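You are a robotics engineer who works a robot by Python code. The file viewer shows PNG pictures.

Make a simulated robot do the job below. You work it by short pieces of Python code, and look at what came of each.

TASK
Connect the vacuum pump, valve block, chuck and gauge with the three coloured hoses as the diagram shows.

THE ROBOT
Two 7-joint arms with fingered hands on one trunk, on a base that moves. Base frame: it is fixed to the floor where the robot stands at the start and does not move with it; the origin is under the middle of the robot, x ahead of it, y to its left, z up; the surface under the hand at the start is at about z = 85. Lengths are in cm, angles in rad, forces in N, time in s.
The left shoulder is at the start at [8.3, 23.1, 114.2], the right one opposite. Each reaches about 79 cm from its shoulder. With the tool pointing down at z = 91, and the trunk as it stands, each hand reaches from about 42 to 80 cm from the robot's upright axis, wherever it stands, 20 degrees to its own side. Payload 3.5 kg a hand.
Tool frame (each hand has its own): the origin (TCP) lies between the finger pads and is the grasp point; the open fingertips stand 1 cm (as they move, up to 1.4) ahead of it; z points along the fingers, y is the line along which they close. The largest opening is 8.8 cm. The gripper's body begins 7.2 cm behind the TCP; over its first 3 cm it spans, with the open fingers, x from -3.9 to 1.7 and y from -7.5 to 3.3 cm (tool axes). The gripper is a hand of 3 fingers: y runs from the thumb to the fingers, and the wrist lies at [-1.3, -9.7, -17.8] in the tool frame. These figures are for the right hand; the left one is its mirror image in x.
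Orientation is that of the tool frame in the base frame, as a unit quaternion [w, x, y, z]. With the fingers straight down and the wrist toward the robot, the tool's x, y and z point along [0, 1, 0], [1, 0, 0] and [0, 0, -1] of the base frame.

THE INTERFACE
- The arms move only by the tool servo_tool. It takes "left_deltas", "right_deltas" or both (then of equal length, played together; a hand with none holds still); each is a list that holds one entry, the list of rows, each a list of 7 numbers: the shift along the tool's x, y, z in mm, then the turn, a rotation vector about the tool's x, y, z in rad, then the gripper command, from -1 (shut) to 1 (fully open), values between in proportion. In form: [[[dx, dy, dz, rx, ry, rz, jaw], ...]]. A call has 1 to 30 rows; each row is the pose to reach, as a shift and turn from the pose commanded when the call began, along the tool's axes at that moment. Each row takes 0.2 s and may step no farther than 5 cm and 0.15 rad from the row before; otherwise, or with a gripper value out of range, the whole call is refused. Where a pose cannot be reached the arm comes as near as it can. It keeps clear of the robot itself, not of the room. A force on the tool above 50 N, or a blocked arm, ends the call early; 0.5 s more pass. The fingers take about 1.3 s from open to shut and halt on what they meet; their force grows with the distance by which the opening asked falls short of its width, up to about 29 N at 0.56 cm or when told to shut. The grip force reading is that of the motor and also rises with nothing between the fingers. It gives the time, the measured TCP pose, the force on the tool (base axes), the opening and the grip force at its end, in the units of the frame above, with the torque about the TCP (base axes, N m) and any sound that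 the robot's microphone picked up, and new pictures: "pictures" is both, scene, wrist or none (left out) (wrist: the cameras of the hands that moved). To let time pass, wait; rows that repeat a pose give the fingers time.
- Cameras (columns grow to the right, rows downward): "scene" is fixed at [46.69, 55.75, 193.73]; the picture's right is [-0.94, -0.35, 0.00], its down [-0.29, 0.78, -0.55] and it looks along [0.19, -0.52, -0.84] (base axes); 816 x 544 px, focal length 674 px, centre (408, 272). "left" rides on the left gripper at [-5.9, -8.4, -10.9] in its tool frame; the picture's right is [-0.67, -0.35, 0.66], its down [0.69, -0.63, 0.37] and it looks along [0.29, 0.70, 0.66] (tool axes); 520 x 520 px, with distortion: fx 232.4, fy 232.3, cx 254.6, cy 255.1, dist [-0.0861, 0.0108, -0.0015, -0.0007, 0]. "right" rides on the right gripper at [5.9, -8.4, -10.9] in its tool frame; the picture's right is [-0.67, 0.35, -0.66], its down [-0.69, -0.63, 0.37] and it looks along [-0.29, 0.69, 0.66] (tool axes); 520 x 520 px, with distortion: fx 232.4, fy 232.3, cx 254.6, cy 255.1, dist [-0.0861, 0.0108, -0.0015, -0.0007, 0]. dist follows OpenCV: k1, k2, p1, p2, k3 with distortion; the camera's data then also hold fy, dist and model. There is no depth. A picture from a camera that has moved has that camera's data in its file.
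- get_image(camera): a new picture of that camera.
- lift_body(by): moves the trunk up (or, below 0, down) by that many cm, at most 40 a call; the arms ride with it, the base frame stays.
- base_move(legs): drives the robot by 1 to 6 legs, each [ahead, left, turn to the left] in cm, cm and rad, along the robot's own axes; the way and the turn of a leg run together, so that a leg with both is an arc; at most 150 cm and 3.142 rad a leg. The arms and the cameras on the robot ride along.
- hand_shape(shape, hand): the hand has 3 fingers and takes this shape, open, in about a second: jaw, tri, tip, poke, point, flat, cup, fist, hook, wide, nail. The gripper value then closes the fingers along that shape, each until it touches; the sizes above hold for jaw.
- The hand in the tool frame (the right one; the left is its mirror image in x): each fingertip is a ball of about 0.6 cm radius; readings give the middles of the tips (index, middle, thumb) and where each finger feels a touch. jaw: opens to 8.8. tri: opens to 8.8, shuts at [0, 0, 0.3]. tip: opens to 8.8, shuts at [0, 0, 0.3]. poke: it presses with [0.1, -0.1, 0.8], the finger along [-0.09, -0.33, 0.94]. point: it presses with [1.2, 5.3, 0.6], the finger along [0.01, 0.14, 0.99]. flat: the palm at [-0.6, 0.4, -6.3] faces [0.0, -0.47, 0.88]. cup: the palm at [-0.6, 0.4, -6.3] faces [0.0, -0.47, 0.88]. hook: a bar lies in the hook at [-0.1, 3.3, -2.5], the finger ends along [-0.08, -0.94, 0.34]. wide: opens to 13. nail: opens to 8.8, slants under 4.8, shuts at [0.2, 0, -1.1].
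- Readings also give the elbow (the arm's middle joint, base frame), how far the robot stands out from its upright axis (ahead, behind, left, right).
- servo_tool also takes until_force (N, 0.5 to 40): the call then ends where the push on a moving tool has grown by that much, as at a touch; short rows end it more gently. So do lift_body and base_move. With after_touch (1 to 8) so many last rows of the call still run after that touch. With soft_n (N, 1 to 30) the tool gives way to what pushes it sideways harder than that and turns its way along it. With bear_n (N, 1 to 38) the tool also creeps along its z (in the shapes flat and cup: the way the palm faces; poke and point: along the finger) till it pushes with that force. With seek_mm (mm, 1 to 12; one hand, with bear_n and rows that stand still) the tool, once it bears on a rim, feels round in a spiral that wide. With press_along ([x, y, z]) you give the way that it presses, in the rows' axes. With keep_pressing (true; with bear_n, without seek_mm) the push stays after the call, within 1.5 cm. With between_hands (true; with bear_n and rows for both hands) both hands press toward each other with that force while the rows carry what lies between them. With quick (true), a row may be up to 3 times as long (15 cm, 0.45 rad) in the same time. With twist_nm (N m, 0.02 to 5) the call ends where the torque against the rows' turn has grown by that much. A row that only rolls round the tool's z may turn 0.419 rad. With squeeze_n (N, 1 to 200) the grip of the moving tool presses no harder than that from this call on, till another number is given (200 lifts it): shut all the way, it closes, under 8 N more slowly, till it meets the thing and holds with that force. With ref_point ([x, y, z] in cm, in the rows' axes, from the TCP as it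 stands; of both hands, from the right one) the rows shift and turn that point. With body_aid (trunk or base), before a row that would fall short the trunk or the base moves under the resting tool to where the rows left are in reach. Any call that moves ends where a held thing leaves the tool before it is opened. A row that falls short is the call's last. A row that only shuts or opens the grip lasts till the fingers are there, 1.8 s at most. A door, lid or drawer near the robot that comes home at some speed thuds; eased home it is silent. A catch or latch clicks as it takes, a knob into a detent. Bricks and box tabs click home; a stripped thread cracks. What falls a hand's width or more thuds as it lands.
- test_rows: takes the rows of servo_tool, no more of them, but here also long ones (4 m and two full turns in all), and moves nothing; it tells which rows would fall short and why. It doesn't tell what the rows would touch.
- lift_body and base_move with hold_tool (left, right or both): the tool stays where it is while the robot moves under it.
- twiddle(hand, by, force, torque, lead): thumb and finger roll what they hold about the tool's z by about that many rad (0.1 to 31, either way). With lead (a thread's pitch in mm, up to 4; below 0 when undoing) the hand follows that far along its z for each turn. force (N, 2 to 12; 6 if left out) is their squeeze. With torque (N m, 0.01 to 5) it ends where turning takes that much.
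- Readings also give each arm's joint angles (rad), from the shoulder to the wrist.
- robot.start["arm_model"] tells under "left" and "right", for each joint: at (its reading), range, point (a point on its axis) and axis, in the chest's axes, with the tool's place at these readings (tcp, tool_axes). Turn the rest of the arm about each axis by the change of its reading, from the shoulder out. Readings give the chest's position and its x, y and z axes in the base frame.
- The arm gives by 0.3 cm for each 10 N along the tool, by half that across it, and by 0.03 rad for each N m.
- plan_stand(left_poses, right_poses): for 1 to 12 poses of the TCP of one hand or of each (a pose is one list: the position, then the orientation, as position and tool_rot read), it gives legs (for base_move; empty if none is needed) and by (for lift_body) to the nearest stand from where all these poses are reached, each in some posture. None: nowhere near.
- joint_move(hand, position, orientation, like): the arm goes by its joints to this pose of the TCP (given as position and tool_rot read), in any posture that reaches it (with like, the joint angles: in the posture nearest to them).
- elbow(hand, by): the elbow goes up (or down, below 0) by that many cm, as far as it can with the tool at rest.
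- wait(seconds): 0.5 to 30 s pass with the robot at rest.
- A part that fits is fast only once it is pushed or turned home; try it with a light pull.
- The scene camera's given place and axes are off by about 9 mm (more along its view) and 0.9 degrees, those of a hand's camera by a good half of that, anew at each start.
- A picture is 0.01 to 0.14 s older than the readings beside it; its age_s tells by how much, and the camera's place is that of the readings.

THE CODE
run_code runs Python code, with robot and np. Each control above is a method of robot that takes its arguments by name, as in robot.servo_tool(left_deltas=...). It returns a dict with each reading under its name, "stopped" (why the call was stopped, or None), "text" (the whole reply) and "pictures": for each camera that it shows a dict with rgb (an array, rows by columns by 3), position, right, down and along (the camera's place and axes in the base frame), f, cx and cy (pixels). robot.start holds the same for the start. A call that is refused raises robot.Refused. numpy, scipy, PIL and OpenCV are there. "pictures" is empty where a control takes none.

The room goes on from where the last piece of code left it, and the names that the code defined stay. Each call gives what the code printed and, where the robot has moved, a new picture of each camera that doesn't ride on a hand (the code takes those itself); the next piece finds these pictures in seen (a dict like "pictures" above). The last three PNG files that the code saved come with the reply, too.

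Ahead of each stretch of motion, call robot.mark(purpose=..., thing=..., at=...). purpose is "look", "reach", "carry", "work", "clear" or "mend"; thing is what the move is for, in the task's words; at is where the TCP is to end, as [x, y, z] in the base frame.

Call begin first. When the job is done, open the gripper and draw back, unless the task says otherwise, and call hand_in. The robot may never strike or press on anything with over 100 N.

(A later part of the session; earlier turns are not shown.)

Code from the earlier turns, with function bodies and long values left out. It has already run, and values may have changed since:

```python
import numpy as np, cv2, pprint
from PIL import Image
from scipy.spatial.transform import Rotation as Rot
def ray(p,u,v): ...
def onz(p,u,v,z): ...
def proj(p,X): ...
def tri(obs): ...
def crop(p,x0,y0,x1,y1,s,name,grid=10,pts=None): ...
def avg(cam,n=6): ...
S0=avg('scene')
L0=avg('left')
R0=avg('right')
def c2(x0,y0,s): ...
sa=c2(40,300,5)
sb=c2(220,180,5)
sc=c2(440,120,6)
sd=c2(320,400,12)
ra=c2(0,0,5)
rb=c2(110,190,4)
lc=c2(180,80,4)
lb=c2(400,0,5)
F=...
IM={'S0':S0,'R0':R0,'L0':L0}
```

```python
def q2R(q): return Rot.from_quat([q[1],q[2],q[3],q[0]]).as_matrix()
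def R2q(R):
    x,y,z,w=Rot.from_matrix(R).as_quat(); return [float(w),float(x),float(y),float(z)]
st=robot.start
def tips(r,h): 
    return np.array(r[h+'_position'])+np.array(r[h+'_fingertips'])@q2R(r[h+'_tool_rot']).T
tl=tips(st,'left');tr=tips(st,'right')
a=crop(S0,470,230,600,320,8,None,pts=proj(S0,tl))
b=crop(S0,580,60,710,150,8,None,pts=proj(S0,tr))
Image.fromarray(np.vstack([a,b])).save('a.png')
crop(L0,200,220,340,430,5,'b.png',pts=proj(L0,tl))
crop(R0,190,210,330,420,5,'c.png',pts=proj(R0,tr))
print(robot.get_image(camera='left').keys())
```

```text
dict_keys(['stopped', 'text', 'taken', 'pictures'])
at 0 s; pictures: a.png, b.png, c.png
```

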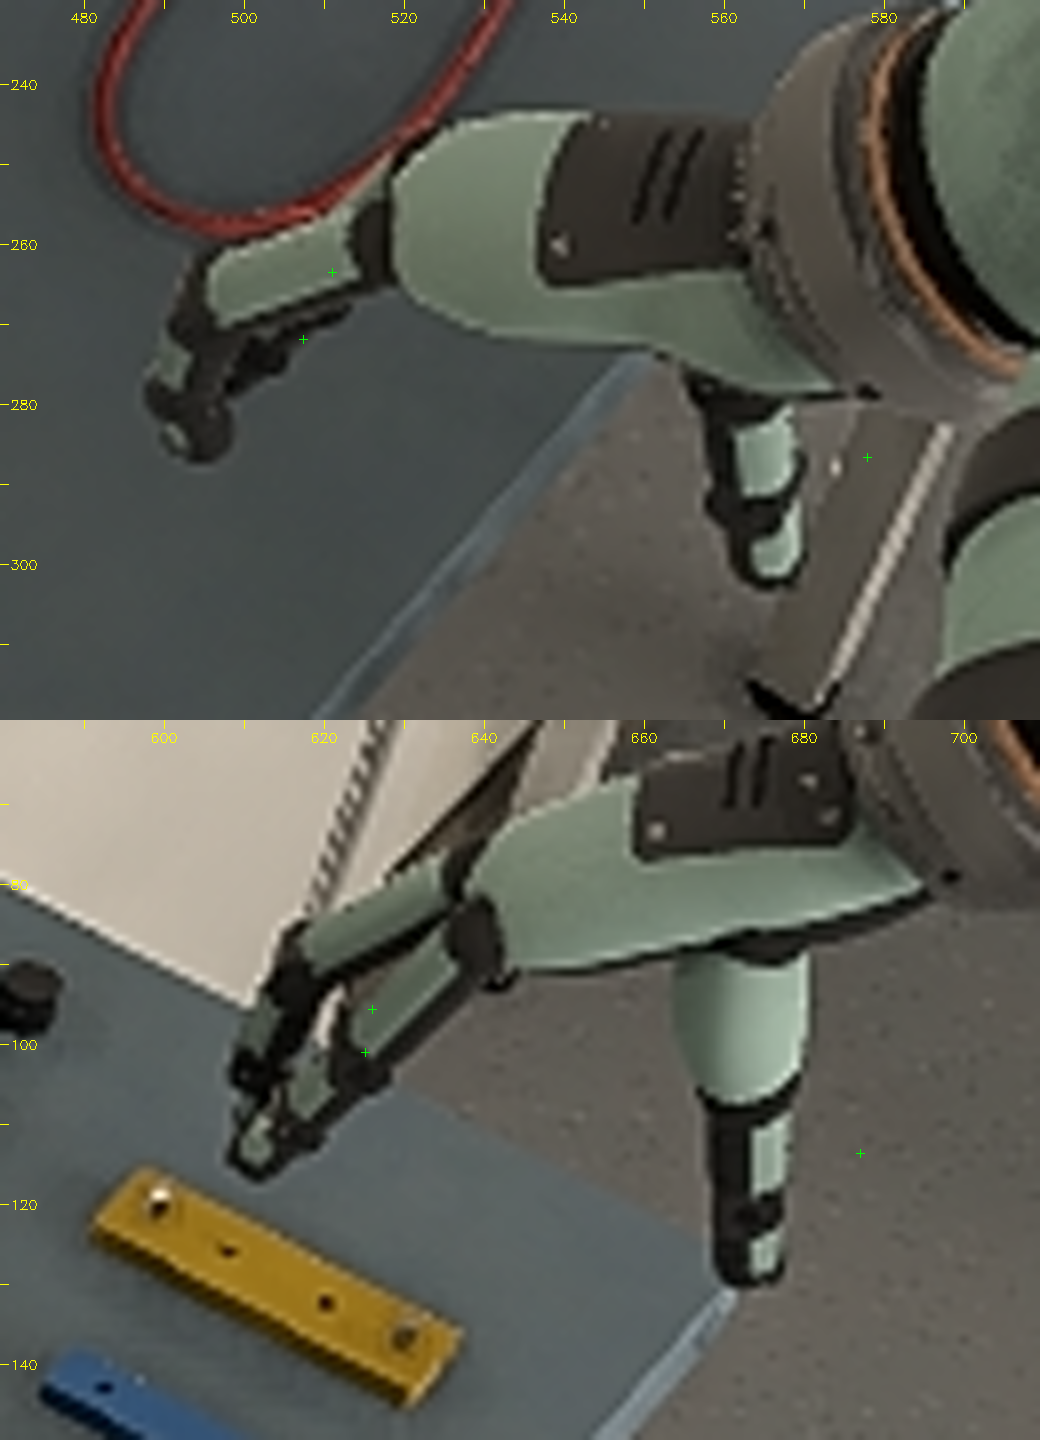

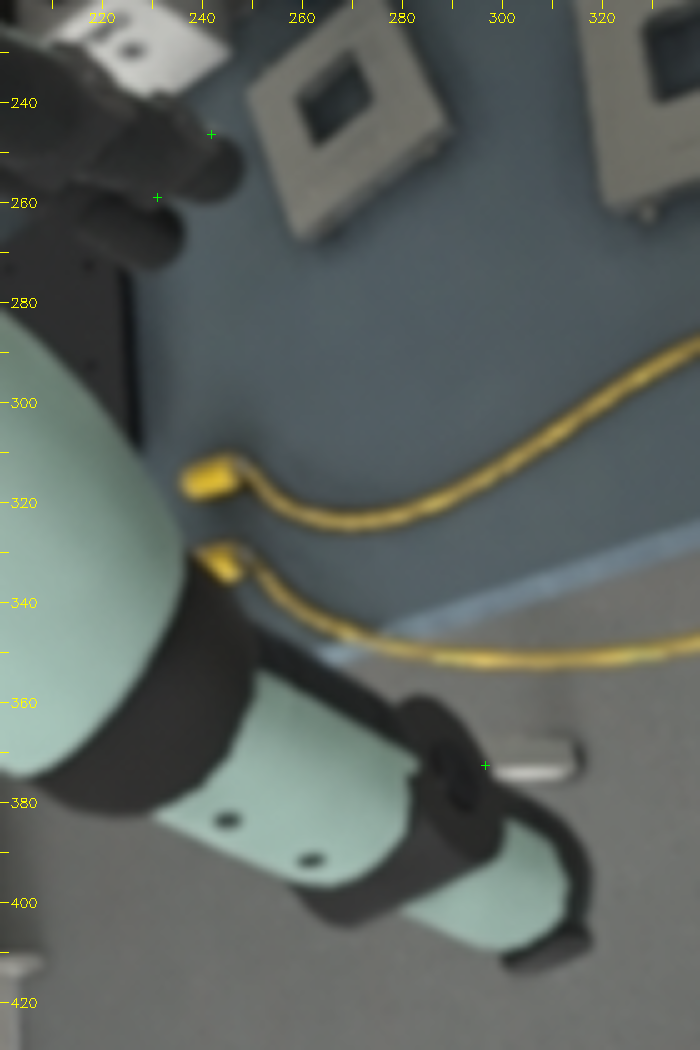

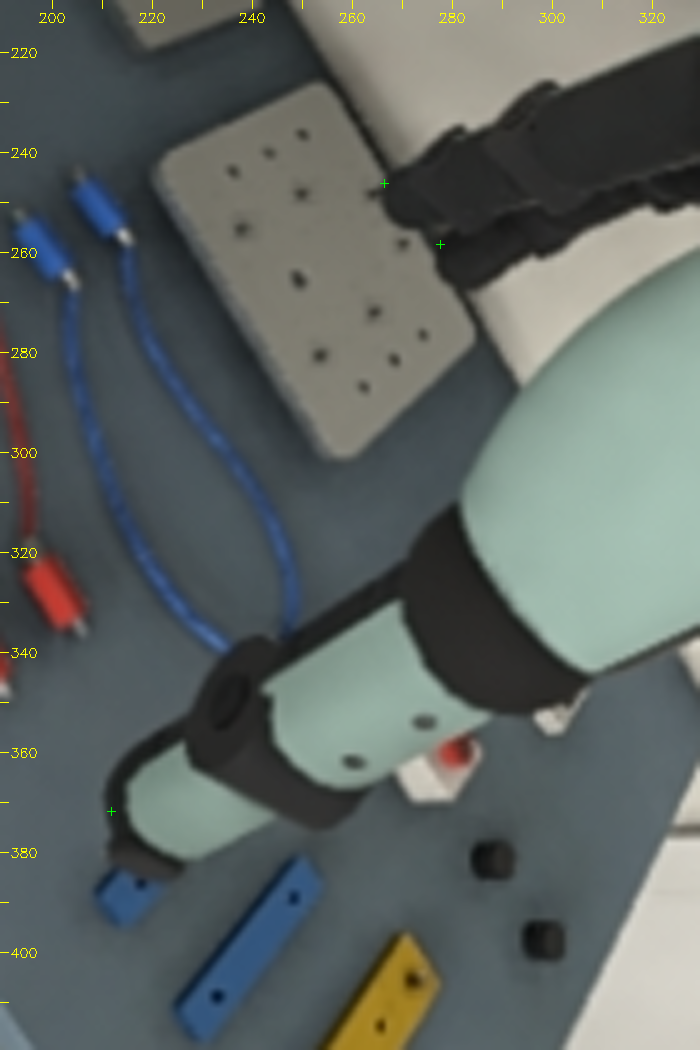

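```python
from scipy.optimize import least_squares
def corr(p,c):
    # c: shift (cam axes, cm) and turn (cam axes, rad)
    M=np.c_[p['right'],p['down'],p['along']]
    U,_,Vt=np.linalg.svd(M);M=U@Vt
    M2=M@Rot.from_rotvec(c[3:]).as_matrix()
    q=dict(p);q['position']=np.array(p['position'])+M@c[:3];q['right'],q['down'],q['along']=M2.T
    return q
CAMOF={'S0':'scene','R0':'right','L0':'left'}
KN=[('S0',tl[1],(493.9,283.5),1.5),('S0',tl[2],(565.1,299.5),1.5),('S0',tr[0],(611.7,113.3),1.5),('S0',tr[2],(673.3,126.4),1.5),
('L0',tl[0],(242,253),2.5),('L0',tl[1],(230,267),2.5),('L0',tl[2],(305,397),8),('R0',tr[0],(273,248),2.5),('R0',tr[1],(283.5,261),2.5),('R0',tr[2],(222,372),8)]
GROUPS=[['supply','one','two'],['v_bl','v_br','g_bl','g_br'],['bp1','bp2','bp3'],['f2a','f2b','f2c','f2d','f1a','f1b','f1c','f1d'],['gp_big','gp1','gp2','gp5','gp6','gp7'],['blueA','blueB','redA','redB','yelA','yelB'],['bb1','bb2']]
SIG={}
def BA(verbose=True,poseslack=True):
    names=[k for k in F if len(F[k])>1]
    X0=np.array([tri([(IM[c],*uv) for c,uv in F[k].items()])[0] for k in names])
    cams=['scene','left','right']
    ims=[i for i in IM if CAMOF[i]!='scene'] if poseslack else []
    def unpack(x):
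        C={c:x[6*i:6*i+6] for i,c in enumerate(cams)}
        E={c:x[18+6*i:24+6*i] for i,c in enumerate(ims)}
        return C,E,dict(zip(names,x[18+6*len(ims):].reshape(-1,3)))
    def res(x,det=False):
        C,E,X=unpack(x);r=[];D=[]
        Q={i:corr(IM[i],C[CAMOF[i]]+(E[i] if i in E else 0)) for i in IM}
        for i in IM:
            ks=[k for k in names if i in F[k]]
            if not ks: continue
            e=proj(Q[i],np.array([X[k] for k in ks]))-np.array([F[k][i] for k in ks])
            s=np.array([SIG.get(k,0.5) for k in ks])[:,None]
            r+=list((e/s).ravel());D+=[(i,k,ee) for k,ee in zip(ks,e)]
        for i,Xk,uv,s in KN:
            e=proj(Q[i],Xk)[0]-uv;r+=list(e/s);D.append((i,'known',e))
        for g in GROUPS:
            z=np.array([X[k][2] for k in g if k in X]);r+=list((z-z.mean())/0.08)
        r+=list(C['scene']/[.7,.7,1.2,.015,.015,.015])
        for c in cams[1:]: r+=list(C[c]/[.4,.4,.6,.008,.008,.008])
        for i in E: r+=list(E[i]/[.04,.04,.04,.001,.001,.001])
        return D if det else np.array(r)
    s=least_squares(res,np.r_[np.zeros(18+6*len(ims)),X0.ravel()],loss='soft_l1',f_scale=2)
    C,E,X=unpack(s.x)
    if verbose:
        print('cost',s.cost,C)
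        for i,k,e in res(s.x,True):
            if np.linalg.norm(e)>1.3: print('  res',i,k,e)
    return C,X
for k in ['blueA','blueB','redA','redB','yelA','yelB']: SIG[k]=1.0
CAL,X=BA()
for k,v in X.items(): print(k,v)
```

```text
cost 25.275738851145597 {'scene': array([ 0.224, -0.385,  0.435,  0.011,  0.018, -0.009]), 'left': array([-0.217, -0.38 ,  1.166,  0.01 ,  0.01 ,  0.007]), 'right': array([-0.353,  0.016, -0.406,  0.01 , -0.009, -0.003])}
  res L0 f1c [-0.965 -0.896]
  res S0 known [-0.978 -0.995]
  res L0 known [-0.43  -1.377]
  res R0 known [-0.382 -1.832]
supply [94.488 23.332 89.441]
one [92.48  17.651 89.474]
two [90.557 12.018 89.487]
chuck [86.262 -0.262 89.559]
gauge [ 81.694 -13.248  89.628]
v_bl [95.637 26.525 85.255]
v_br [89.535  8.824 85.232]
v_tr [89.579  8.707 93.423]
g_bl [83.064 -9.639 85.261]
g_br [ 80.586 -17.006  85.239]
bp1 [87.925 21.755 86.361]
bp2 [89.892 27.477 86.357]
bp3 [78.917 23.921 86.339]
f2a [ 69.157 -13.885  86.211]
f2b [60.427 -9.103 86.173]
f2c [64.934 -1.283 86.195]
f2d [73.512 -6.077 86.22 ]
f1a [83.638  0.026 86.21 ]
f1b [73.619  1.589 86.17 ]
f1c [75.313 10.36  86.187]
f1d [85.113  8.773 86.211]
gp_big [ 66.824 -47.139  87.549]
gp1 [ 68.859 -41.209  87.557]
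gp2 [ 71.686 -42.201  87.552]
gp3 [ 66.367 -43.17   87.707]
gp4 [ 71.041 -44.76   87.751]
gp5 [ 64.763 -53.016  87.539]
gp6 [ 67.571 -53.976  87.548]
gp7 [ 70.402 -54.97   87.552]
bb1 [ 43.437 -61.296  85.682]
bb2 [ 38.676 -59.636  85.685]
yb1 [ 41.215 -67.928  85.704]
yb2 [ 38.22  -66.897  85.656]
blueA [ 62.787 -37.529  85.885]
blueB [ 58.975 -36.671  85.886]
redA [ 47.299 -45.372  85.89 ]
redB [ 43.599 -44.023  85.892]
yelA [68.568 20.048 85.9  ]
yelB [65.037 21.628 85.888]
at 0 s; pictures: none, as the robot has not moved
```

```python
d=X['v_bl']-X['v_br'];d2=X['supply']-X['two'];d3=X['g_bl']-X['g_br']
print([np.degrees(np.arctan2(a[1],a[0]))-90 for a in (d,d2,d3,X['supply']-X['gauge'])])
TH=np.radians(-19.1)
B=Rot.from_euler('z',TH).as_matrix()   # bench axes in base
tob=lambda v:np.array(v)@B
frb=lambda v:np.array(v)@B.T
Sc=corr(S0,CAL['scene'])
for k in ['supply','one','two','chuck','gauge','v_bl','v_br','g_bl','g_br','blueA','blueB','redA','redB','yelA','yelB']: print(k,tob(X[k]))
print('pump',tob(onz(Sc,*F['pump']['S0'],89.5)))
for k,uv in dict(pbl=sa(327,924),pbr=sa(594,678),cbl=sb(318,693),cbr=sb(485,535),tabcorner=sa(43,770)).items(): print(k,tob(onz(Sc,*uv,85.2)))
def topview(p,z,name,u0=30,u1=100,v0=-65,v1=80,s=10,marks=None):
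    U,V=np.meshgrid(np.arange(u1,u0,-1/s),np.arange(v1,v0,-1/s),indexing='ij')
    W=frb(np.c_[U.ravel(),V.ravel(),np.full(U.size,z)])
    uv=proj(p,W).astype(np.float32)
    im=cv2.remap(p['rgb'],uv[:,0].reshape(U.shape),uv[:,1].reshape(U.shape),cv2.INTER_CUBIC)
    step=5 if (v1-v0)>30 else 1
    for u in range(int(np.ceil(u0/step))*step,int(u1),step):
        y=int((u1-u)*s);cv2.line(im,(0,y),(10,y),(255,255,0),1);cv2.putText(im,str(u),(12,y+4),0,.4,(255,255,0),1)
    for v in range(int(np.ceil(v0/step))*step,int(v1),step):
        x=int((v1-v)*s);cv2.line(im,(x,0),(x,10),(255,255,0),1);cv2.putText(im,str(v),(x-8,24),0,.4,(255,255,0),1)
    if marks is not None:
        for m in marks: cv2.drawMarker(im,(int((v1-m[1])*s),int((u1-m[0])*s)),(0,255,0),cv2.MARKER_CROSS,9,1)
    if name: Image.fromarray(im).save(name)
    return im
topview(Sc,85.6,'a.png');
```

```text
[np.float64(-19.019557175851133), np.float64(-19.159297046183582), np.float64(-18.58563769984795), np.float64(-19.276402568432374)]
supply [81.652 52.965 89.441]
one [81.613 46.94  89.474]
two [81.639 40.988 89.487]
chuck [81.599 27.979 89.559]
gauge [81.532 14.213 89.628]
v_bl [81.692 56.358 85.255]
v_br [81.719 37.635 85.232]
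g_bl [81.645 18.072 85.261]
g_br [81.715 10.299 85.239]
blueA [ 71.611 -14.917  85.885]
blueB [ 67.728 -15.355  85.886]
redA [ 59.542 -27.397  85.89 ]
redB [ 55.604 -27.333  85.892]
yelA [58.233 41.381 85.9  ]
yelB [54.379 41.719 85.888]
pump [81.622 66.613 89.5  ]
pbl [81.7   71.869 85.2  ]
pbr [81.654 61.305 85.2  ]
cbl [81.833 32.31  85.2  ]
cbr [81.933 23.33  85.2  ]
tabcorner [92.837 74.657 85.2  ]
at 0 s; pictures: a.png
```

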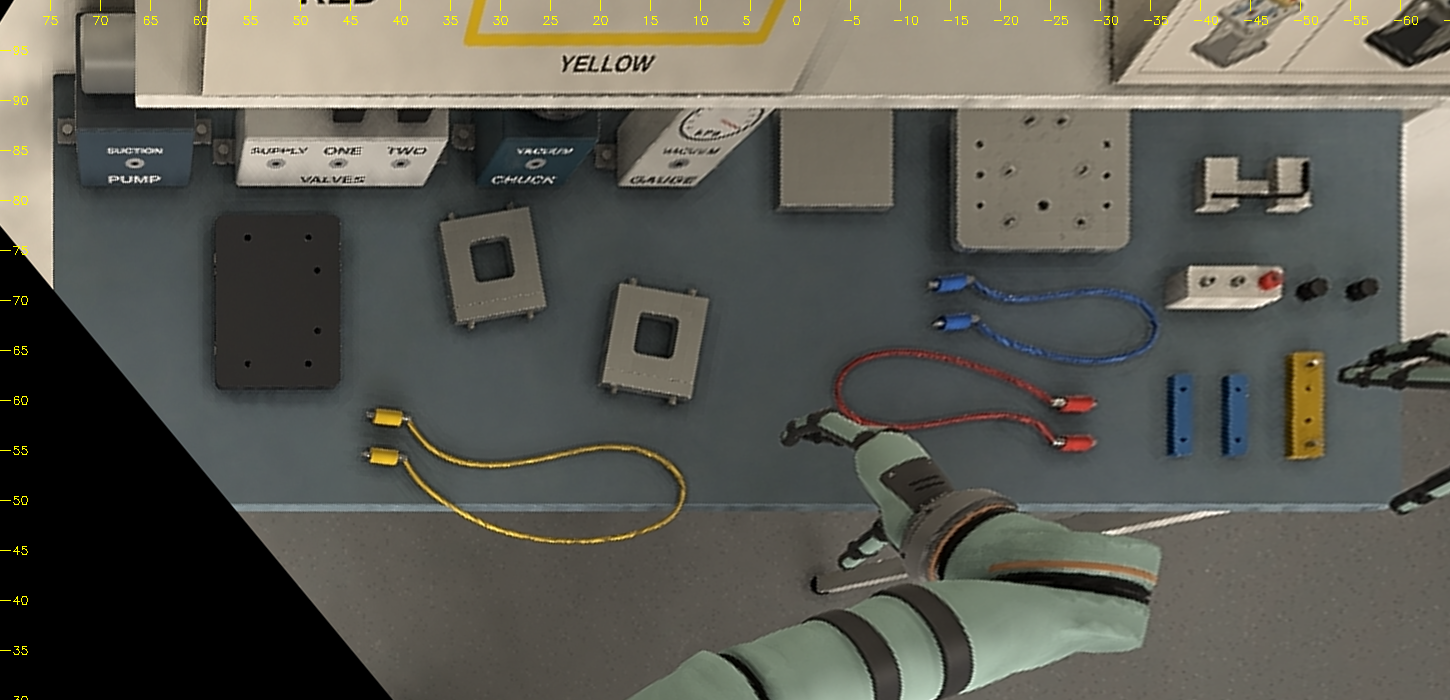

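```python
Lc=corr(L0,CAL['left']);Rc=corr(R0,CAL['right'])
crop(L0,0,0,330,260,4,'a.png')
crop(R0,190,0,400,240,4,'b.png')
crop(S0,280,0,560,220,4,'c.png')
```

```text
at 0 s; pictures: a.png, b.png, c.png
```

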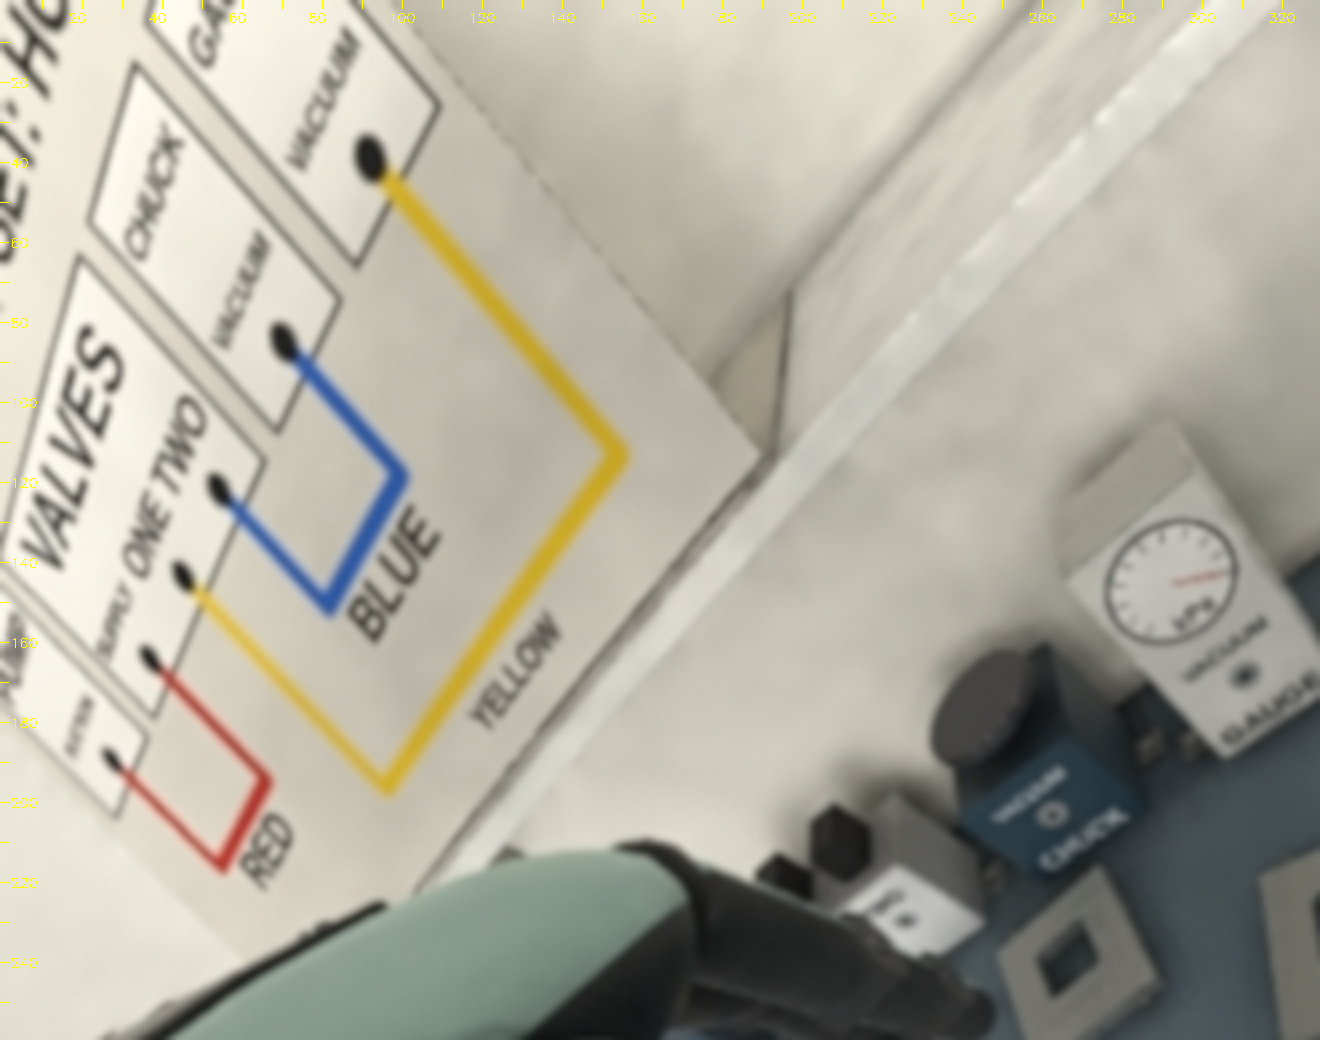

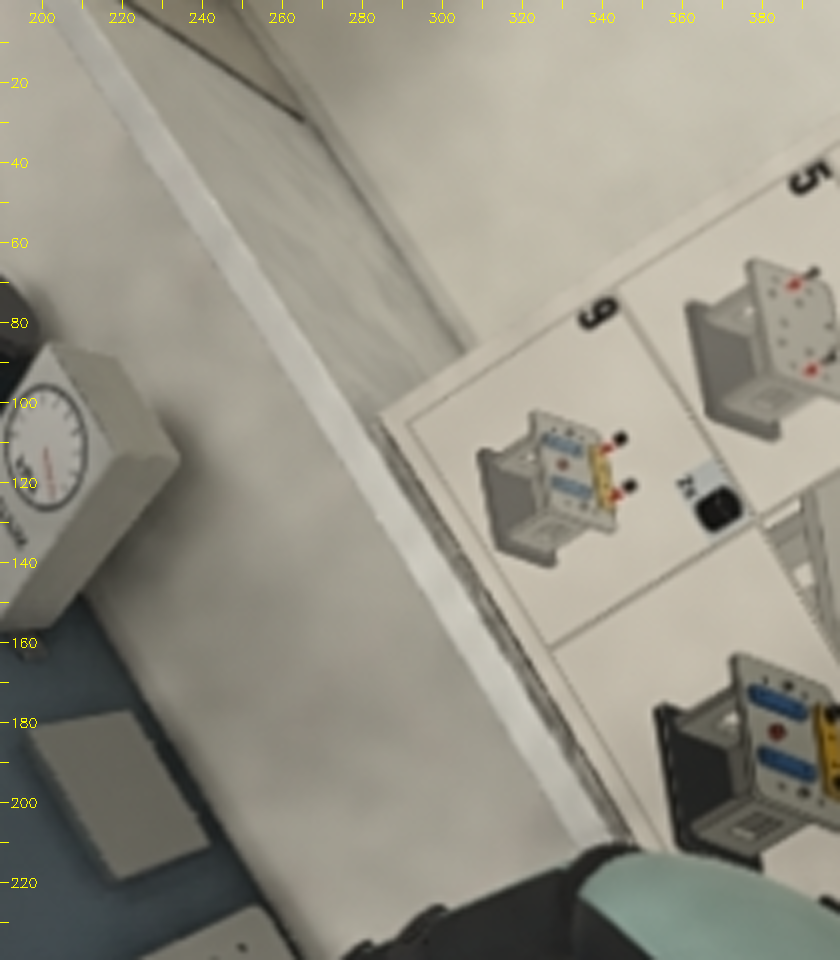

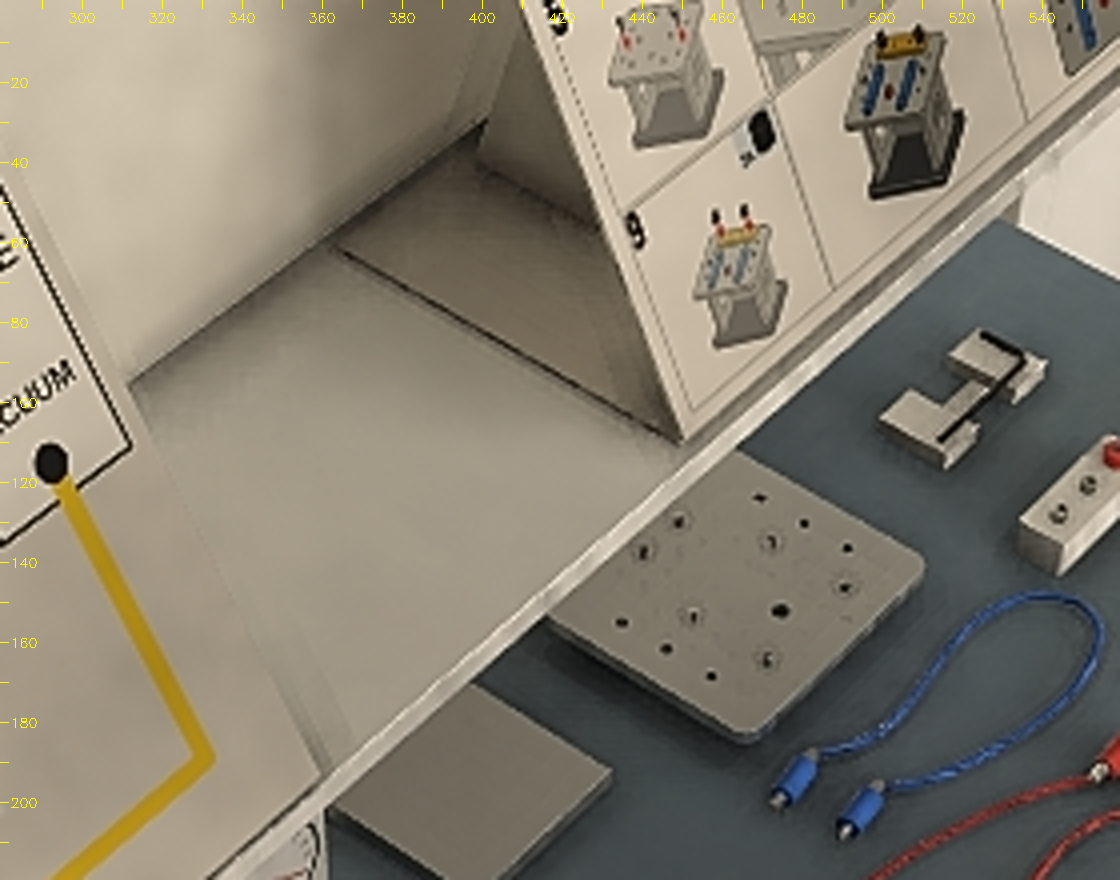

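```python
la=c2(0,0,4);rb2=c2(190,0,4);sf=c2(280,0,4)
F['d_gauge']={'S0':sf(51,463),'L0':la(370,158)}
F['d_yc']={'S0':sf(204,757),'L0':la(620,455)}
F['d_corner']={'S0':sf(320,771),'L0':la(761,456)}
F['c_corner']={'S0':sf(680,440),'R0':rb2(380,415)}
F['c_9']={'S0':sf(636,230),'R0':rb2(598,314)}
F['d_chuck']={'S0':(251.3,146.6),'L0':la(283,340)}
F['d_sup']={'S0':(139.2,231),'L0':la(150,658)}
CAL,X=BA()
Sc=corr(S0,CAL['scene']);Lc=corr(L0,CAL['left']);Rc=corr(R0,CAL['right'])
for k in ['d_gauge','d_yc','d_corner','c_corner','c_9','supply','one','two','chuck','gauge','v_bl','blueA','blueB','redA','redB','yelA','yelB']: print(k,tob(X[k]))
def uzline(p,uv):
    o,d=ray(p,*uv);return tob(o)[[0,2]],tob(d)[[0,2]]
def uz(a,b):
    o1,d1=uzline(*a);o2,d2=uzline(*b);t=np.linalg.solve(np.c_[d1,-d2],o2-o1);return o1+t[0]*d1
print('shelf bottom edge',uz((Sc,sf(545,620)),(Lc,la(1000,282))),uz((Sc,sf(545,620)),(Rc,rb2(330,457))))
print('shelf top edge',uz((Sc,sf(545,597)),(Lc,la(1000,225))),uz((Sc,sf(545,597)),(Rc,rb2(355,410))))
print('shelf left end',tob(onz(Sc,*sa(315,646),117)))
print('leg foot',tob(onz(Sc,569,318,1)),tob(onz(Rc,133,416,1)),tob(onz(Lc,315,372,1)))
print('gauge top',tob(tri([(Rc,*ra(1012,430)),(Lc,*lc(349,258))])[0]))
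print('base front',tob(onz(Sc,690,360,30)),tob(onz(Sc,690,360,20)))
# arm model
AM=st['arm_model']
def fk(h,q):
    m=AM[h];T=np.eye(4);pts=[];axs=[]
    for i in range(7):
        a=np.array(m['axis'][i]);a=a/np.linalg.norm(a);p=np.array(m['point'][i])
        pts.append(T[:3,:3]@p+T[:3,3]);axs.append(T[:3,:3]@a)
        R=Rot.from_rotvec(a*(q[i]-m['at'][i])).as_matrix();Ti=np.eye(4);Ti[:3,:3]=R;Ti[:3,3]=p-R@p;T=T@Ti
    return T[:3,:3]@np.array(m['tcp'])+T[:3,3],T[:3,:3]@np.array(m['tool_axes']).T,np.array(pts),np.array(axs)
print(fk('left',st['left_joint angles'])[0]@np.array(st['chest axes'])+st['chest position'])
print(robot.test_rows(left_deltas=[[[0,0,10,0,0,0,1]]])['text'])
```

```text
cost 27.290469112832884 {'scene': array([ 0.121, -0.349,  0.532,  0.012,  0.019, -0.01 ]), 'left': array([-0.21 , -0.416,  1.072,  0.009,  0.009,  0.006]), 'right': array([-0.363,  0.029, -0.43 ,  0.01 , -0.009, -0.004])}
  res L0 f1c [-0.955 -0.947]
  res S0 known [-0.942 -0.983]
  res L0 known [-1.03  -2.213]
  res R0 known [-0.169 -2.145]
d_gauge [ 80.055  23.997 130.123]
d_yc [ 74.089  24.032 119.747]
d_corner [ 72.276  20.01  116.702]
c_corner [ 73.097  -3.181 116.51 ]
c_9 [ 77.123  -4.674 123.957]
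supply [81.549 52.923 89.499]
one [81.515 46.907 89.531]
two [81.542 40.965 89.543]
chuck [81.514 27.969 89.608]
gauge [81.456 14.211 89.675]
v_bl [81.586 56.307 85.316]
blueA [ 71.557 -14.913  85.944]
blueB [ 67.673 -15.342  85.943]
redA [ 59.501 -27.38   85.948]
redB [ 55.567 -27.317  85.95 ]
yelA [58.167 41.351 85.956]
yelB [54.324 41.686 85.944]
shelf bottom edge [ 71.774 115.031] [ 72.135 114.409]
shelf top edge [ 71.961 116.052] [ 71.841 116.256]
shelf left end [ 70.895  66.711 117.   ]
leg foot [ 52.907 -55.807   1.   ] [ 53.378 -56.035   1.   ] [52.55  69.584  1.   ]
gauge top [ 81.416  17.668 100.975]
base front [ 16.589 -47.226  30.   ] [ 16.004 -54.239  20.   ]
[ 46.429   0.231 113.628]
every row is in reach
left fingertips at the last pose, as now bent (base frame): [[51.5, -0.2, 112.4], [51.6, 1.2, 112.3], [41.6, 0.3, 112.5]]
at 0 s; pictures: scene
```

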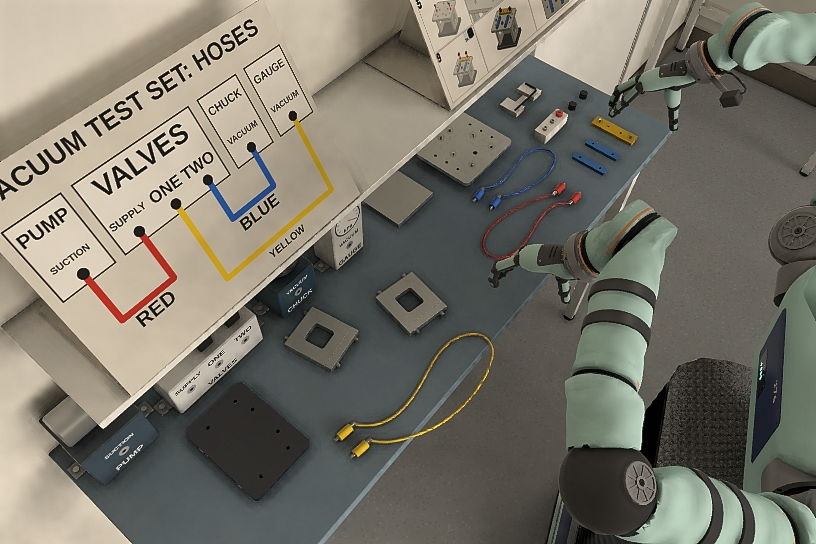

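```python
ZV=np.array([0,0,1.])
def Rgrip(h,yaw,al,roll=0):
    # nose heading yaw (deg, bench axes), tilt al, roll about the nose; result in base axes
    n=frb([np.cos(np.radians(yaw)),np.sin(np.radians(yaw)),0]);a=np.radians(al)
    z=n*np.sin(a)-ZV*np.cos(a);x=n*np.cos(a)+ZV*np.sin(a)
    if h=='right': x=-x
    return Rot.from_rotvec(n*np.radians(roll)).as_matrix()@np.c_[x,np.cross(z,x),z]
CH0=np.array(st['chest axes']).T;CP0=np.array(st['chest position'])-np.array([-0.12,0.19,0])
def chest(ub,vb,hd):
    Rb=Rot.from_euler('z',np.radians(hd)+TH).as_matrix()
    return frb([ub,vb,0])+Rb@CP0,Rb@CH0
def ik(h,ch,p,R,q0,iters=60,wn=0.05):
    cp,cR=ch;pt=cR.T@(p-cp);Rt=cR.T@R;q=np.array(q0,float);rg=np.array(AM[h]['range']);mid=rg.mean(1);hw=(rg[:,1]-rg[:,0])/2
    for it in range(iters):
        t,Rr,pts,axs=fk(h,q)
        e=np.r_[pt-t,20*Rot.from_matrix(Rt@Rr.T).as_rotvec()]
        J=np.r_[np.cross(axs,t-pts).T,20*axs.T]
        Ji=J.T@np.linalg.inv(J@J.T+0.3*np.eye(6))
        g=-((q-mid)/hw)**5/hw
        dq=Ji@e+(np.eye(7)-np.linalg.pinv(J)@J)@g*wn
        dq*=min(1,0.2/np.abs(dq).max());q=np.clip(q+dq,rg[:,0],rg[:,1])
        if np.linalg.norm(e)<0.02 and it>5: break
    t,Rr,pts,axs=fk(h,q)
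    err=np.linalg.norm(np.r_[pt-t,20*Rot.from_matrix(Rt@Rr.T).as_rotvec()])
    return q,err,tob(pts@cR.T+cp),np.minimum(q-rg[:,0],rg[:,1]-q).min()
def follow(h,ch,q,p,R,n=8):
    cp,cR=ch;t,Rr,_,_=fk(h,q);p0=cR@t+cp;R0=cR@Rr;rv=Rot.from_matrix(R@R0.T).as_rotvec()
    for s in np.linspace(0,1,n+1)[1:]:
        q,err,pts,m=ik(h,ch,p0+(p-p0)*s,Rot.from_rotvec(rv*s).as_matrix()@R0,q,iters=25)
    return q,err,pts,m
AL=27
seqL=[('yelA',[58.2,41,86],90),('gauge',[79.7,14.2,89.6],0),('yelB',[54.3,41.3,86],90),('one',[79.7,46.9,89.5],0),('blueA',[71.6,-15.3,86],90),('two',[79.7,41,89.5],0)]
seqR=[('blueB',[66,2,86],-90),('chuck',[79.7,28,89.6],0),('redA',[59.5,-27,86],-90)]
for stand in [(16,5,0),(16,15,0),(18,10,-10),(18,0,10)]:
    print('stand',stand);ch=chest(*stand)
    for h,seq in (('left',seqL),('right',seqR)):
        q=np.array(st[h+'_joint angles'])
        for k,p,yaw in seq:
            q,err,pts,m=follow(h,ch,q,frb(p),Rgrip(h,yaw,AL))
            print('  ',h,k,'err %.2f m %.2f'%(err,m),q.round(2),'elb',pts[3].round(0),'wr',pts[5].round(0))
pts=fk('left',st['left_joint angles'])[2]@CH0.T+st['chest position']
crop(Sc,480,160,816,544,3,'a.png',pts=proj(Sc,pts));
```

```text
stand (16, 5, 0)
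   left yelA err 0.00 m 0.12 [ 1.26  1.58 -1.54  2.39  0.96 -1.6   1.76] elb [ 36.  56. 116.] wr [ 49.  34. 102.]
   left gauge err 0.00 m 0.77 [ 1.56  0.89 -1.47  1.38  2.09 -0.68 -0.93] elb [ 51.  42. 113.] wr [ 73.  24. 106.]
   left yelB err 0.28 m 0.00 [ 1.21  1.66 -1.56  2.51  0.9  -1.63  1.83] elb [ 34.  57. 116.] wr [ 45.  34. 102.]
   left one err 0.00 m 0.04 [ 1.28  1.17 -1.21  0.78  2.83 -1.37 -1.7 ] elb [ 45.  50. 110.] wr [ 73.  57. 106.]
   left blueA err 11.42 m 0.07 [ 1.82 -0.33 -1.48  0.23  1.37 -1.68  1.54] elb [ 46.   7. 110.] wr [ 66. -13. 105.]
   left two err 0.00 m 0.20 [ 1.27  1.2  -1.18  1.04  2.66 -1.17 -1.58] elb [ 44.  51. 111.] wr [ 73.  51. 106.]
   right blueB err 32.83 m 0.00 [-1.15  2.57  1.3   1.96  1.68 -1.94  2.49] elb [ 43. -37. 123.] wr [ 58. -15. 113.]
   right chuck err 51.68 m 0.00 [-1.15  2.57  1.36  1.56  1.12 -0.54  0.55] elb [ 43. -37. 124.] wr [ 66. -21. 119.]
   right redA err 0.00 m 0.01 [-1.14  2.52  0.86  2.23  1.06 -1.41  2.  ] elb [ 41. -39. 123.] wr [ 50. -20. 102.]
stand (16, 15, 0)
   left yelA err 0.00 m 0.11 [ 1.5   1.22 -1.7   2.4   1.25 -1.98  2.17] elb [ 45.  60. 114.] wr [ 49.  34. 102.]
   left gauge err 0.00 m 0.90 [ 1.66  0.65 -1.54  1.26  1.96 -0.63 -0.71] elb [ 54.  45. 113.] wr [ 73.  24. 106.]
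   left yelB err 0.82 m 0.00 [ 1.46  1.25 -1.71  2.51  1.27 -2.12  2.31] elb [ 45.  61. 114.] wr [ 45.  34. 102.]
   left one err 0.00 m 0.19 [ 1.37  1.21 -1.36  1.17  2.67 -1.01 -1.57] elb [ 45.  60. 112.] wr [ 73.  57. 106.]
   left blueA err 22.29 m 0.00 [ 1.88 -0.4  -1.52  0.03  1.36 -1.54  1.44] elb [ 44.  15. 110.] wr [ 66.  -3. 108.]
   left two err 0.00 m 0.71 [ 0.96  0.33  0.38  1.27  1.54 -2.16 -0.93] elb [47. 45. 94.] wr [ 73.  51. 106.]
   right blueB err 21.73 m 0.00 [-1.15  2.57  1.2   1.98  1.47 -1.72  2.22] elb [ 43. -27. 123.] wr [ 58.  -6. 110.]
   right chuck err 41.42 m 0.00 [-1.15  2.57  1.29  1.5   1.42 -0.36  0.08] elb [ 43. -27. 123.] wr [ 67. -13. 117.]
   right redA err 0.00 m 0.06 [-1.09  2.24  0.71  2.15  0.85 -1.13  1.71] elb [ 35. -34. 122.] wr [ 50. -20. 102.]
stand (18, 10, -10)
   left yelA err 4.21 m 0.00 [ 1.3   1.7  -1.72  2.51  0.98 -1.81  2.09] elb [ 44.  58. 117.] wr [ 51.  35. 102.]
   left gauge err 0.00 m 0.72 [ 1.77  1.09 -1.84  1.67  1.86 -0.36 -0.61] elb [ 57.  44. 119.] wr [ 73.  24. 106.]
   left yelB err 10.21 m 0.00 [ 1.18  1.78 -1.7   2.51  0.91 -1.88  2.17] elb [ 41.  59. 118.] wr [ 50.  38. 100.]
   left one err 0.00 m 0.00 [ 1.09  1.59 -1.24  1.32  2.86 -1.   -1.75] elb [ 45.  58. 115.] wr [ 73.  57. 106.]
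   left blueA err 5.14 m 0.09 [ 1.77 -0.31 -1.39  0.35  1.34 -1.83  1.71] elb [ 48.   8. 109.] wr [ 62. -17. 104.]
   left two err 0.00 m 0.18 [ 1.15  1.57 -1.27  1.49  2.68 -0.84 -1.6 ] elb [ 46.  57. 115.] wr [ 73.  51. 106.]
   right blueB err 34.89 m 0.00 [-1.15  2.57  1.32  2.04  1.61 -1.95  2.46] elb [ 37. -36. 123.] wr [ 54. -15. 113.]
   right chuck err 53.32 m 0.00 [-1.15  2.57  1.4   1.68  1.07 -0.57  0.56] elb [ 37. -36. 124.] wr [ 61. -21. 119.]
   right redA err 0.66 m 0.00 [-1.15  2.57  0.89  2.12  0.98 -1.24  1.82] elb [ 37. -37. 122.] wr [ 50. -21. 103.]
stand (18, 0, 10)
   left yelA err 0.00 m 0.24 [ 1.23  1.49 -1.43  2.28  0.93 -1.46  1.51] elb [ 31.  53. 114.] wr [ 49.  34. 102.]
   left gauge err 0.00 m 0.70 [ 1.53  0.73 -1.35  1.25  2.16 -0.83 -1.06] elb [ 49.  39. 110.] wr [ 73.  24. 106.]
   left yelB err 0.00 m 0.11 [ 1.21  1.59 -1.48  2.4   0.86 -1.46  1.58] elb [ 28.  54. 115.] wr [ 45.  34. 102.]
   left one err 1.46 m 0.04 [ 1.42  0.83 -1.16  0.33  2.82 -1.65 -1.75] elb [ 46.  42. 109.] wr [ 72.  56. 106.]
   left blueA err 11.34 m 0.03 [ 1.84 -0.37 -1.46  0.35  1.37 -1.7   1.56] elb [ 46.   6. 110.] wr [ 66. -14. 105.]
   left two err 0.00 m 0.21 [ 1.37  0.89 -1.1   0.66  2.66 -1.45 -1.63] elb [ 45.  44. 109.] wr [ 73.  51. 106.]
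   right blueB err 29.52 m 0.00 [-1.15  2.57  1.29  1.98  1.81 -2.01  2.64] elb [ 51. -37. 123.] wr [ 62. -12. 113.]
   right chuck err 47.42 m 0.00 [-1.15  2.57  1.33  1.53  1.11 -0.58  0.65] elb [ 51. -37. 123.] wr [ 72. -18. 118.]
   right redA err 0.00 m 0.03 [-1.12  2.45  0.78  2.44  1.16 -1.66  2.31] elb [ 49. -40. 123.] wr [ 50. -20. 102.]
at 0 s; pictures: a.png
```

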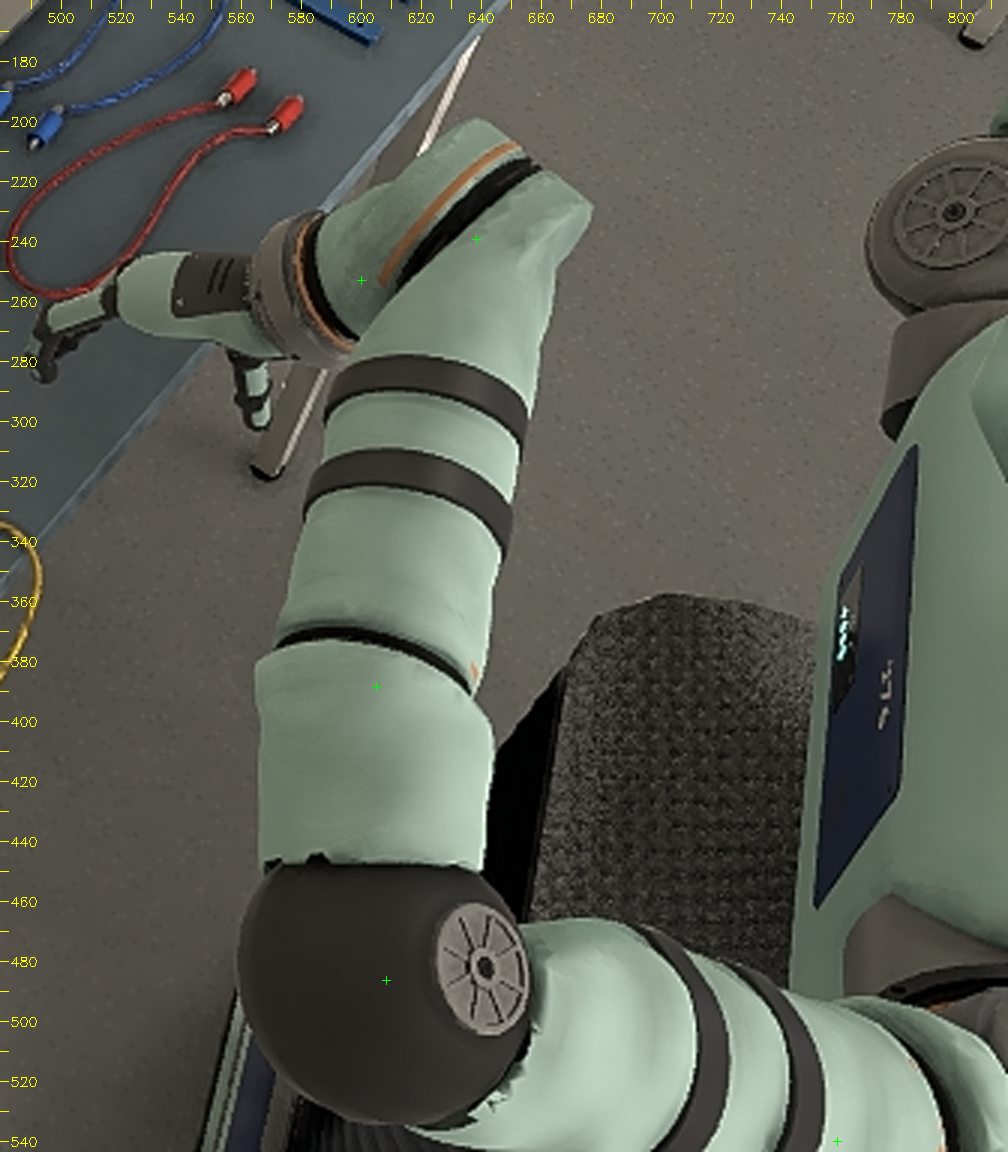

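```python
def pose(h,p,yaw,al=AL,roll=0): return list(map(float,frb(p)))+R2q(Rgrip(h,yaw,al,roll))
print(robot.plan_stand(left_poses=[pose('left',[71.6,-15.3,86],90),pose('left',[70,-12,100],90)])['text'])
print(robot.plan_stand(left_poses=[pose('left',p,y) for k,p,y in seqL if k!='blueA'],right_poses=[pose('right',p,y) for k,p,y in seqR[:2]])['text'])
qn=np.array([1.5,0.9,-1.4,1.7,1.6,-1.3,1.0])
t,Rr,pts,_=fk('left',qn);print(t,pts[3]);t,Rr,pts,_=fk('right',qn);print(t,pts[3])
for sg in ([1,1,1,1,1,1,1],[1,1,-1,1,-1,-1,-1],[1,1,1,1,-1,-1,-1],[1,1,-1,1,1,1,1]):
    t,Rr,pts,_=fk('right',np.array(st['left_joint angles'])*sg);print(sg,t,pts[3],Rr[:,2])
for stand in [(15,-12,0),(15,-6,0),(16,-5,-10),(16,0,-15),(14,-15,0)]:
    ch=chest(*stand);q=np.array(st['left_joint angles'])
    q,err,pts,m=follow('left',ch,q,frb([71.6,-15.3,86]),Rgrip('left',90,AL))
    print(stand,'err %.2f m %.2f'%(err,m),q.round(2),'elb',pts[3].round(0),'wr',pts[5].round(0))
```

```text
legs: [[15.0, -30.0, 0.0]]
by: 0.0
legs: [[37.5, 7.5, 0.0], [0.0, 0.0, -0.262]]
by: 10.0
[ 54.799  11.931 -17.367] [32.108 38.02   4.884]
[ 54.805 -11.745 -17.337] [ 32.105 -37.773   4.966]
[1, 1, 1, 1, 1, 1, 1] [43.123 -0.148  9.081] [ 28.313 -29.841  21.536] [ 0.174 -0.    -0.985]
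[1, 1, -1, 1, -1, -1, -1] [ -4.48  -42.815  37.144] [ 26.087 -34.876  21.617] [-0.656  0.75   0.091]
[1, 1, 1, 1, -1, -1, -1] [38.59   0.209  6.377] [ 28.313 -29.841  21.536] [-0.09   0.045 -0.995]
[1, 1, -1, 1, 1, 1, 1] [ -1.734 -45.046  41.079] [ 26.087 -34.876  21.617] [-0.566  0.749  0.344]
(15, -12, 0) err 0.00 m 0.58 [ 1.75  0.18 -1.62  1.17  1.53 -1.87  1.9 ] elb [ 53.   3. 111.] wr [ 62. -22. 102.]
(15, -6, 0) err 0.00 m 0.34 [ 1.77 -0.07 -1.6   0.82  1.53 -1.81  1.77] elb [ 50.   3. 110.] wr [ 62. -22. 102.]
(16, -5, -10) err 0.00 m 0.61 [ 1.77  0.2  -1.67  1.16  1.66 -1.94  2.05] elb [ 56.   4. 112.] wr [ 62. -22. 102.]
(16, 0, -15) err 0.00 m 0.55 [ 1.77  0.15 -1.67  1.02  1.71 -1.95  2.04] elb [ 56.   4. 112.] wr [ 62. -22. 102.]
(14, -15, 0) err 0.00 m 0.67 [ 1.72  0.27 -1.61  1.25  1.49 -1.85  1.89] elb [ 52.   3. 111.] wr [ 62. -22. 102.]
at 0 s; pictures: scene
```

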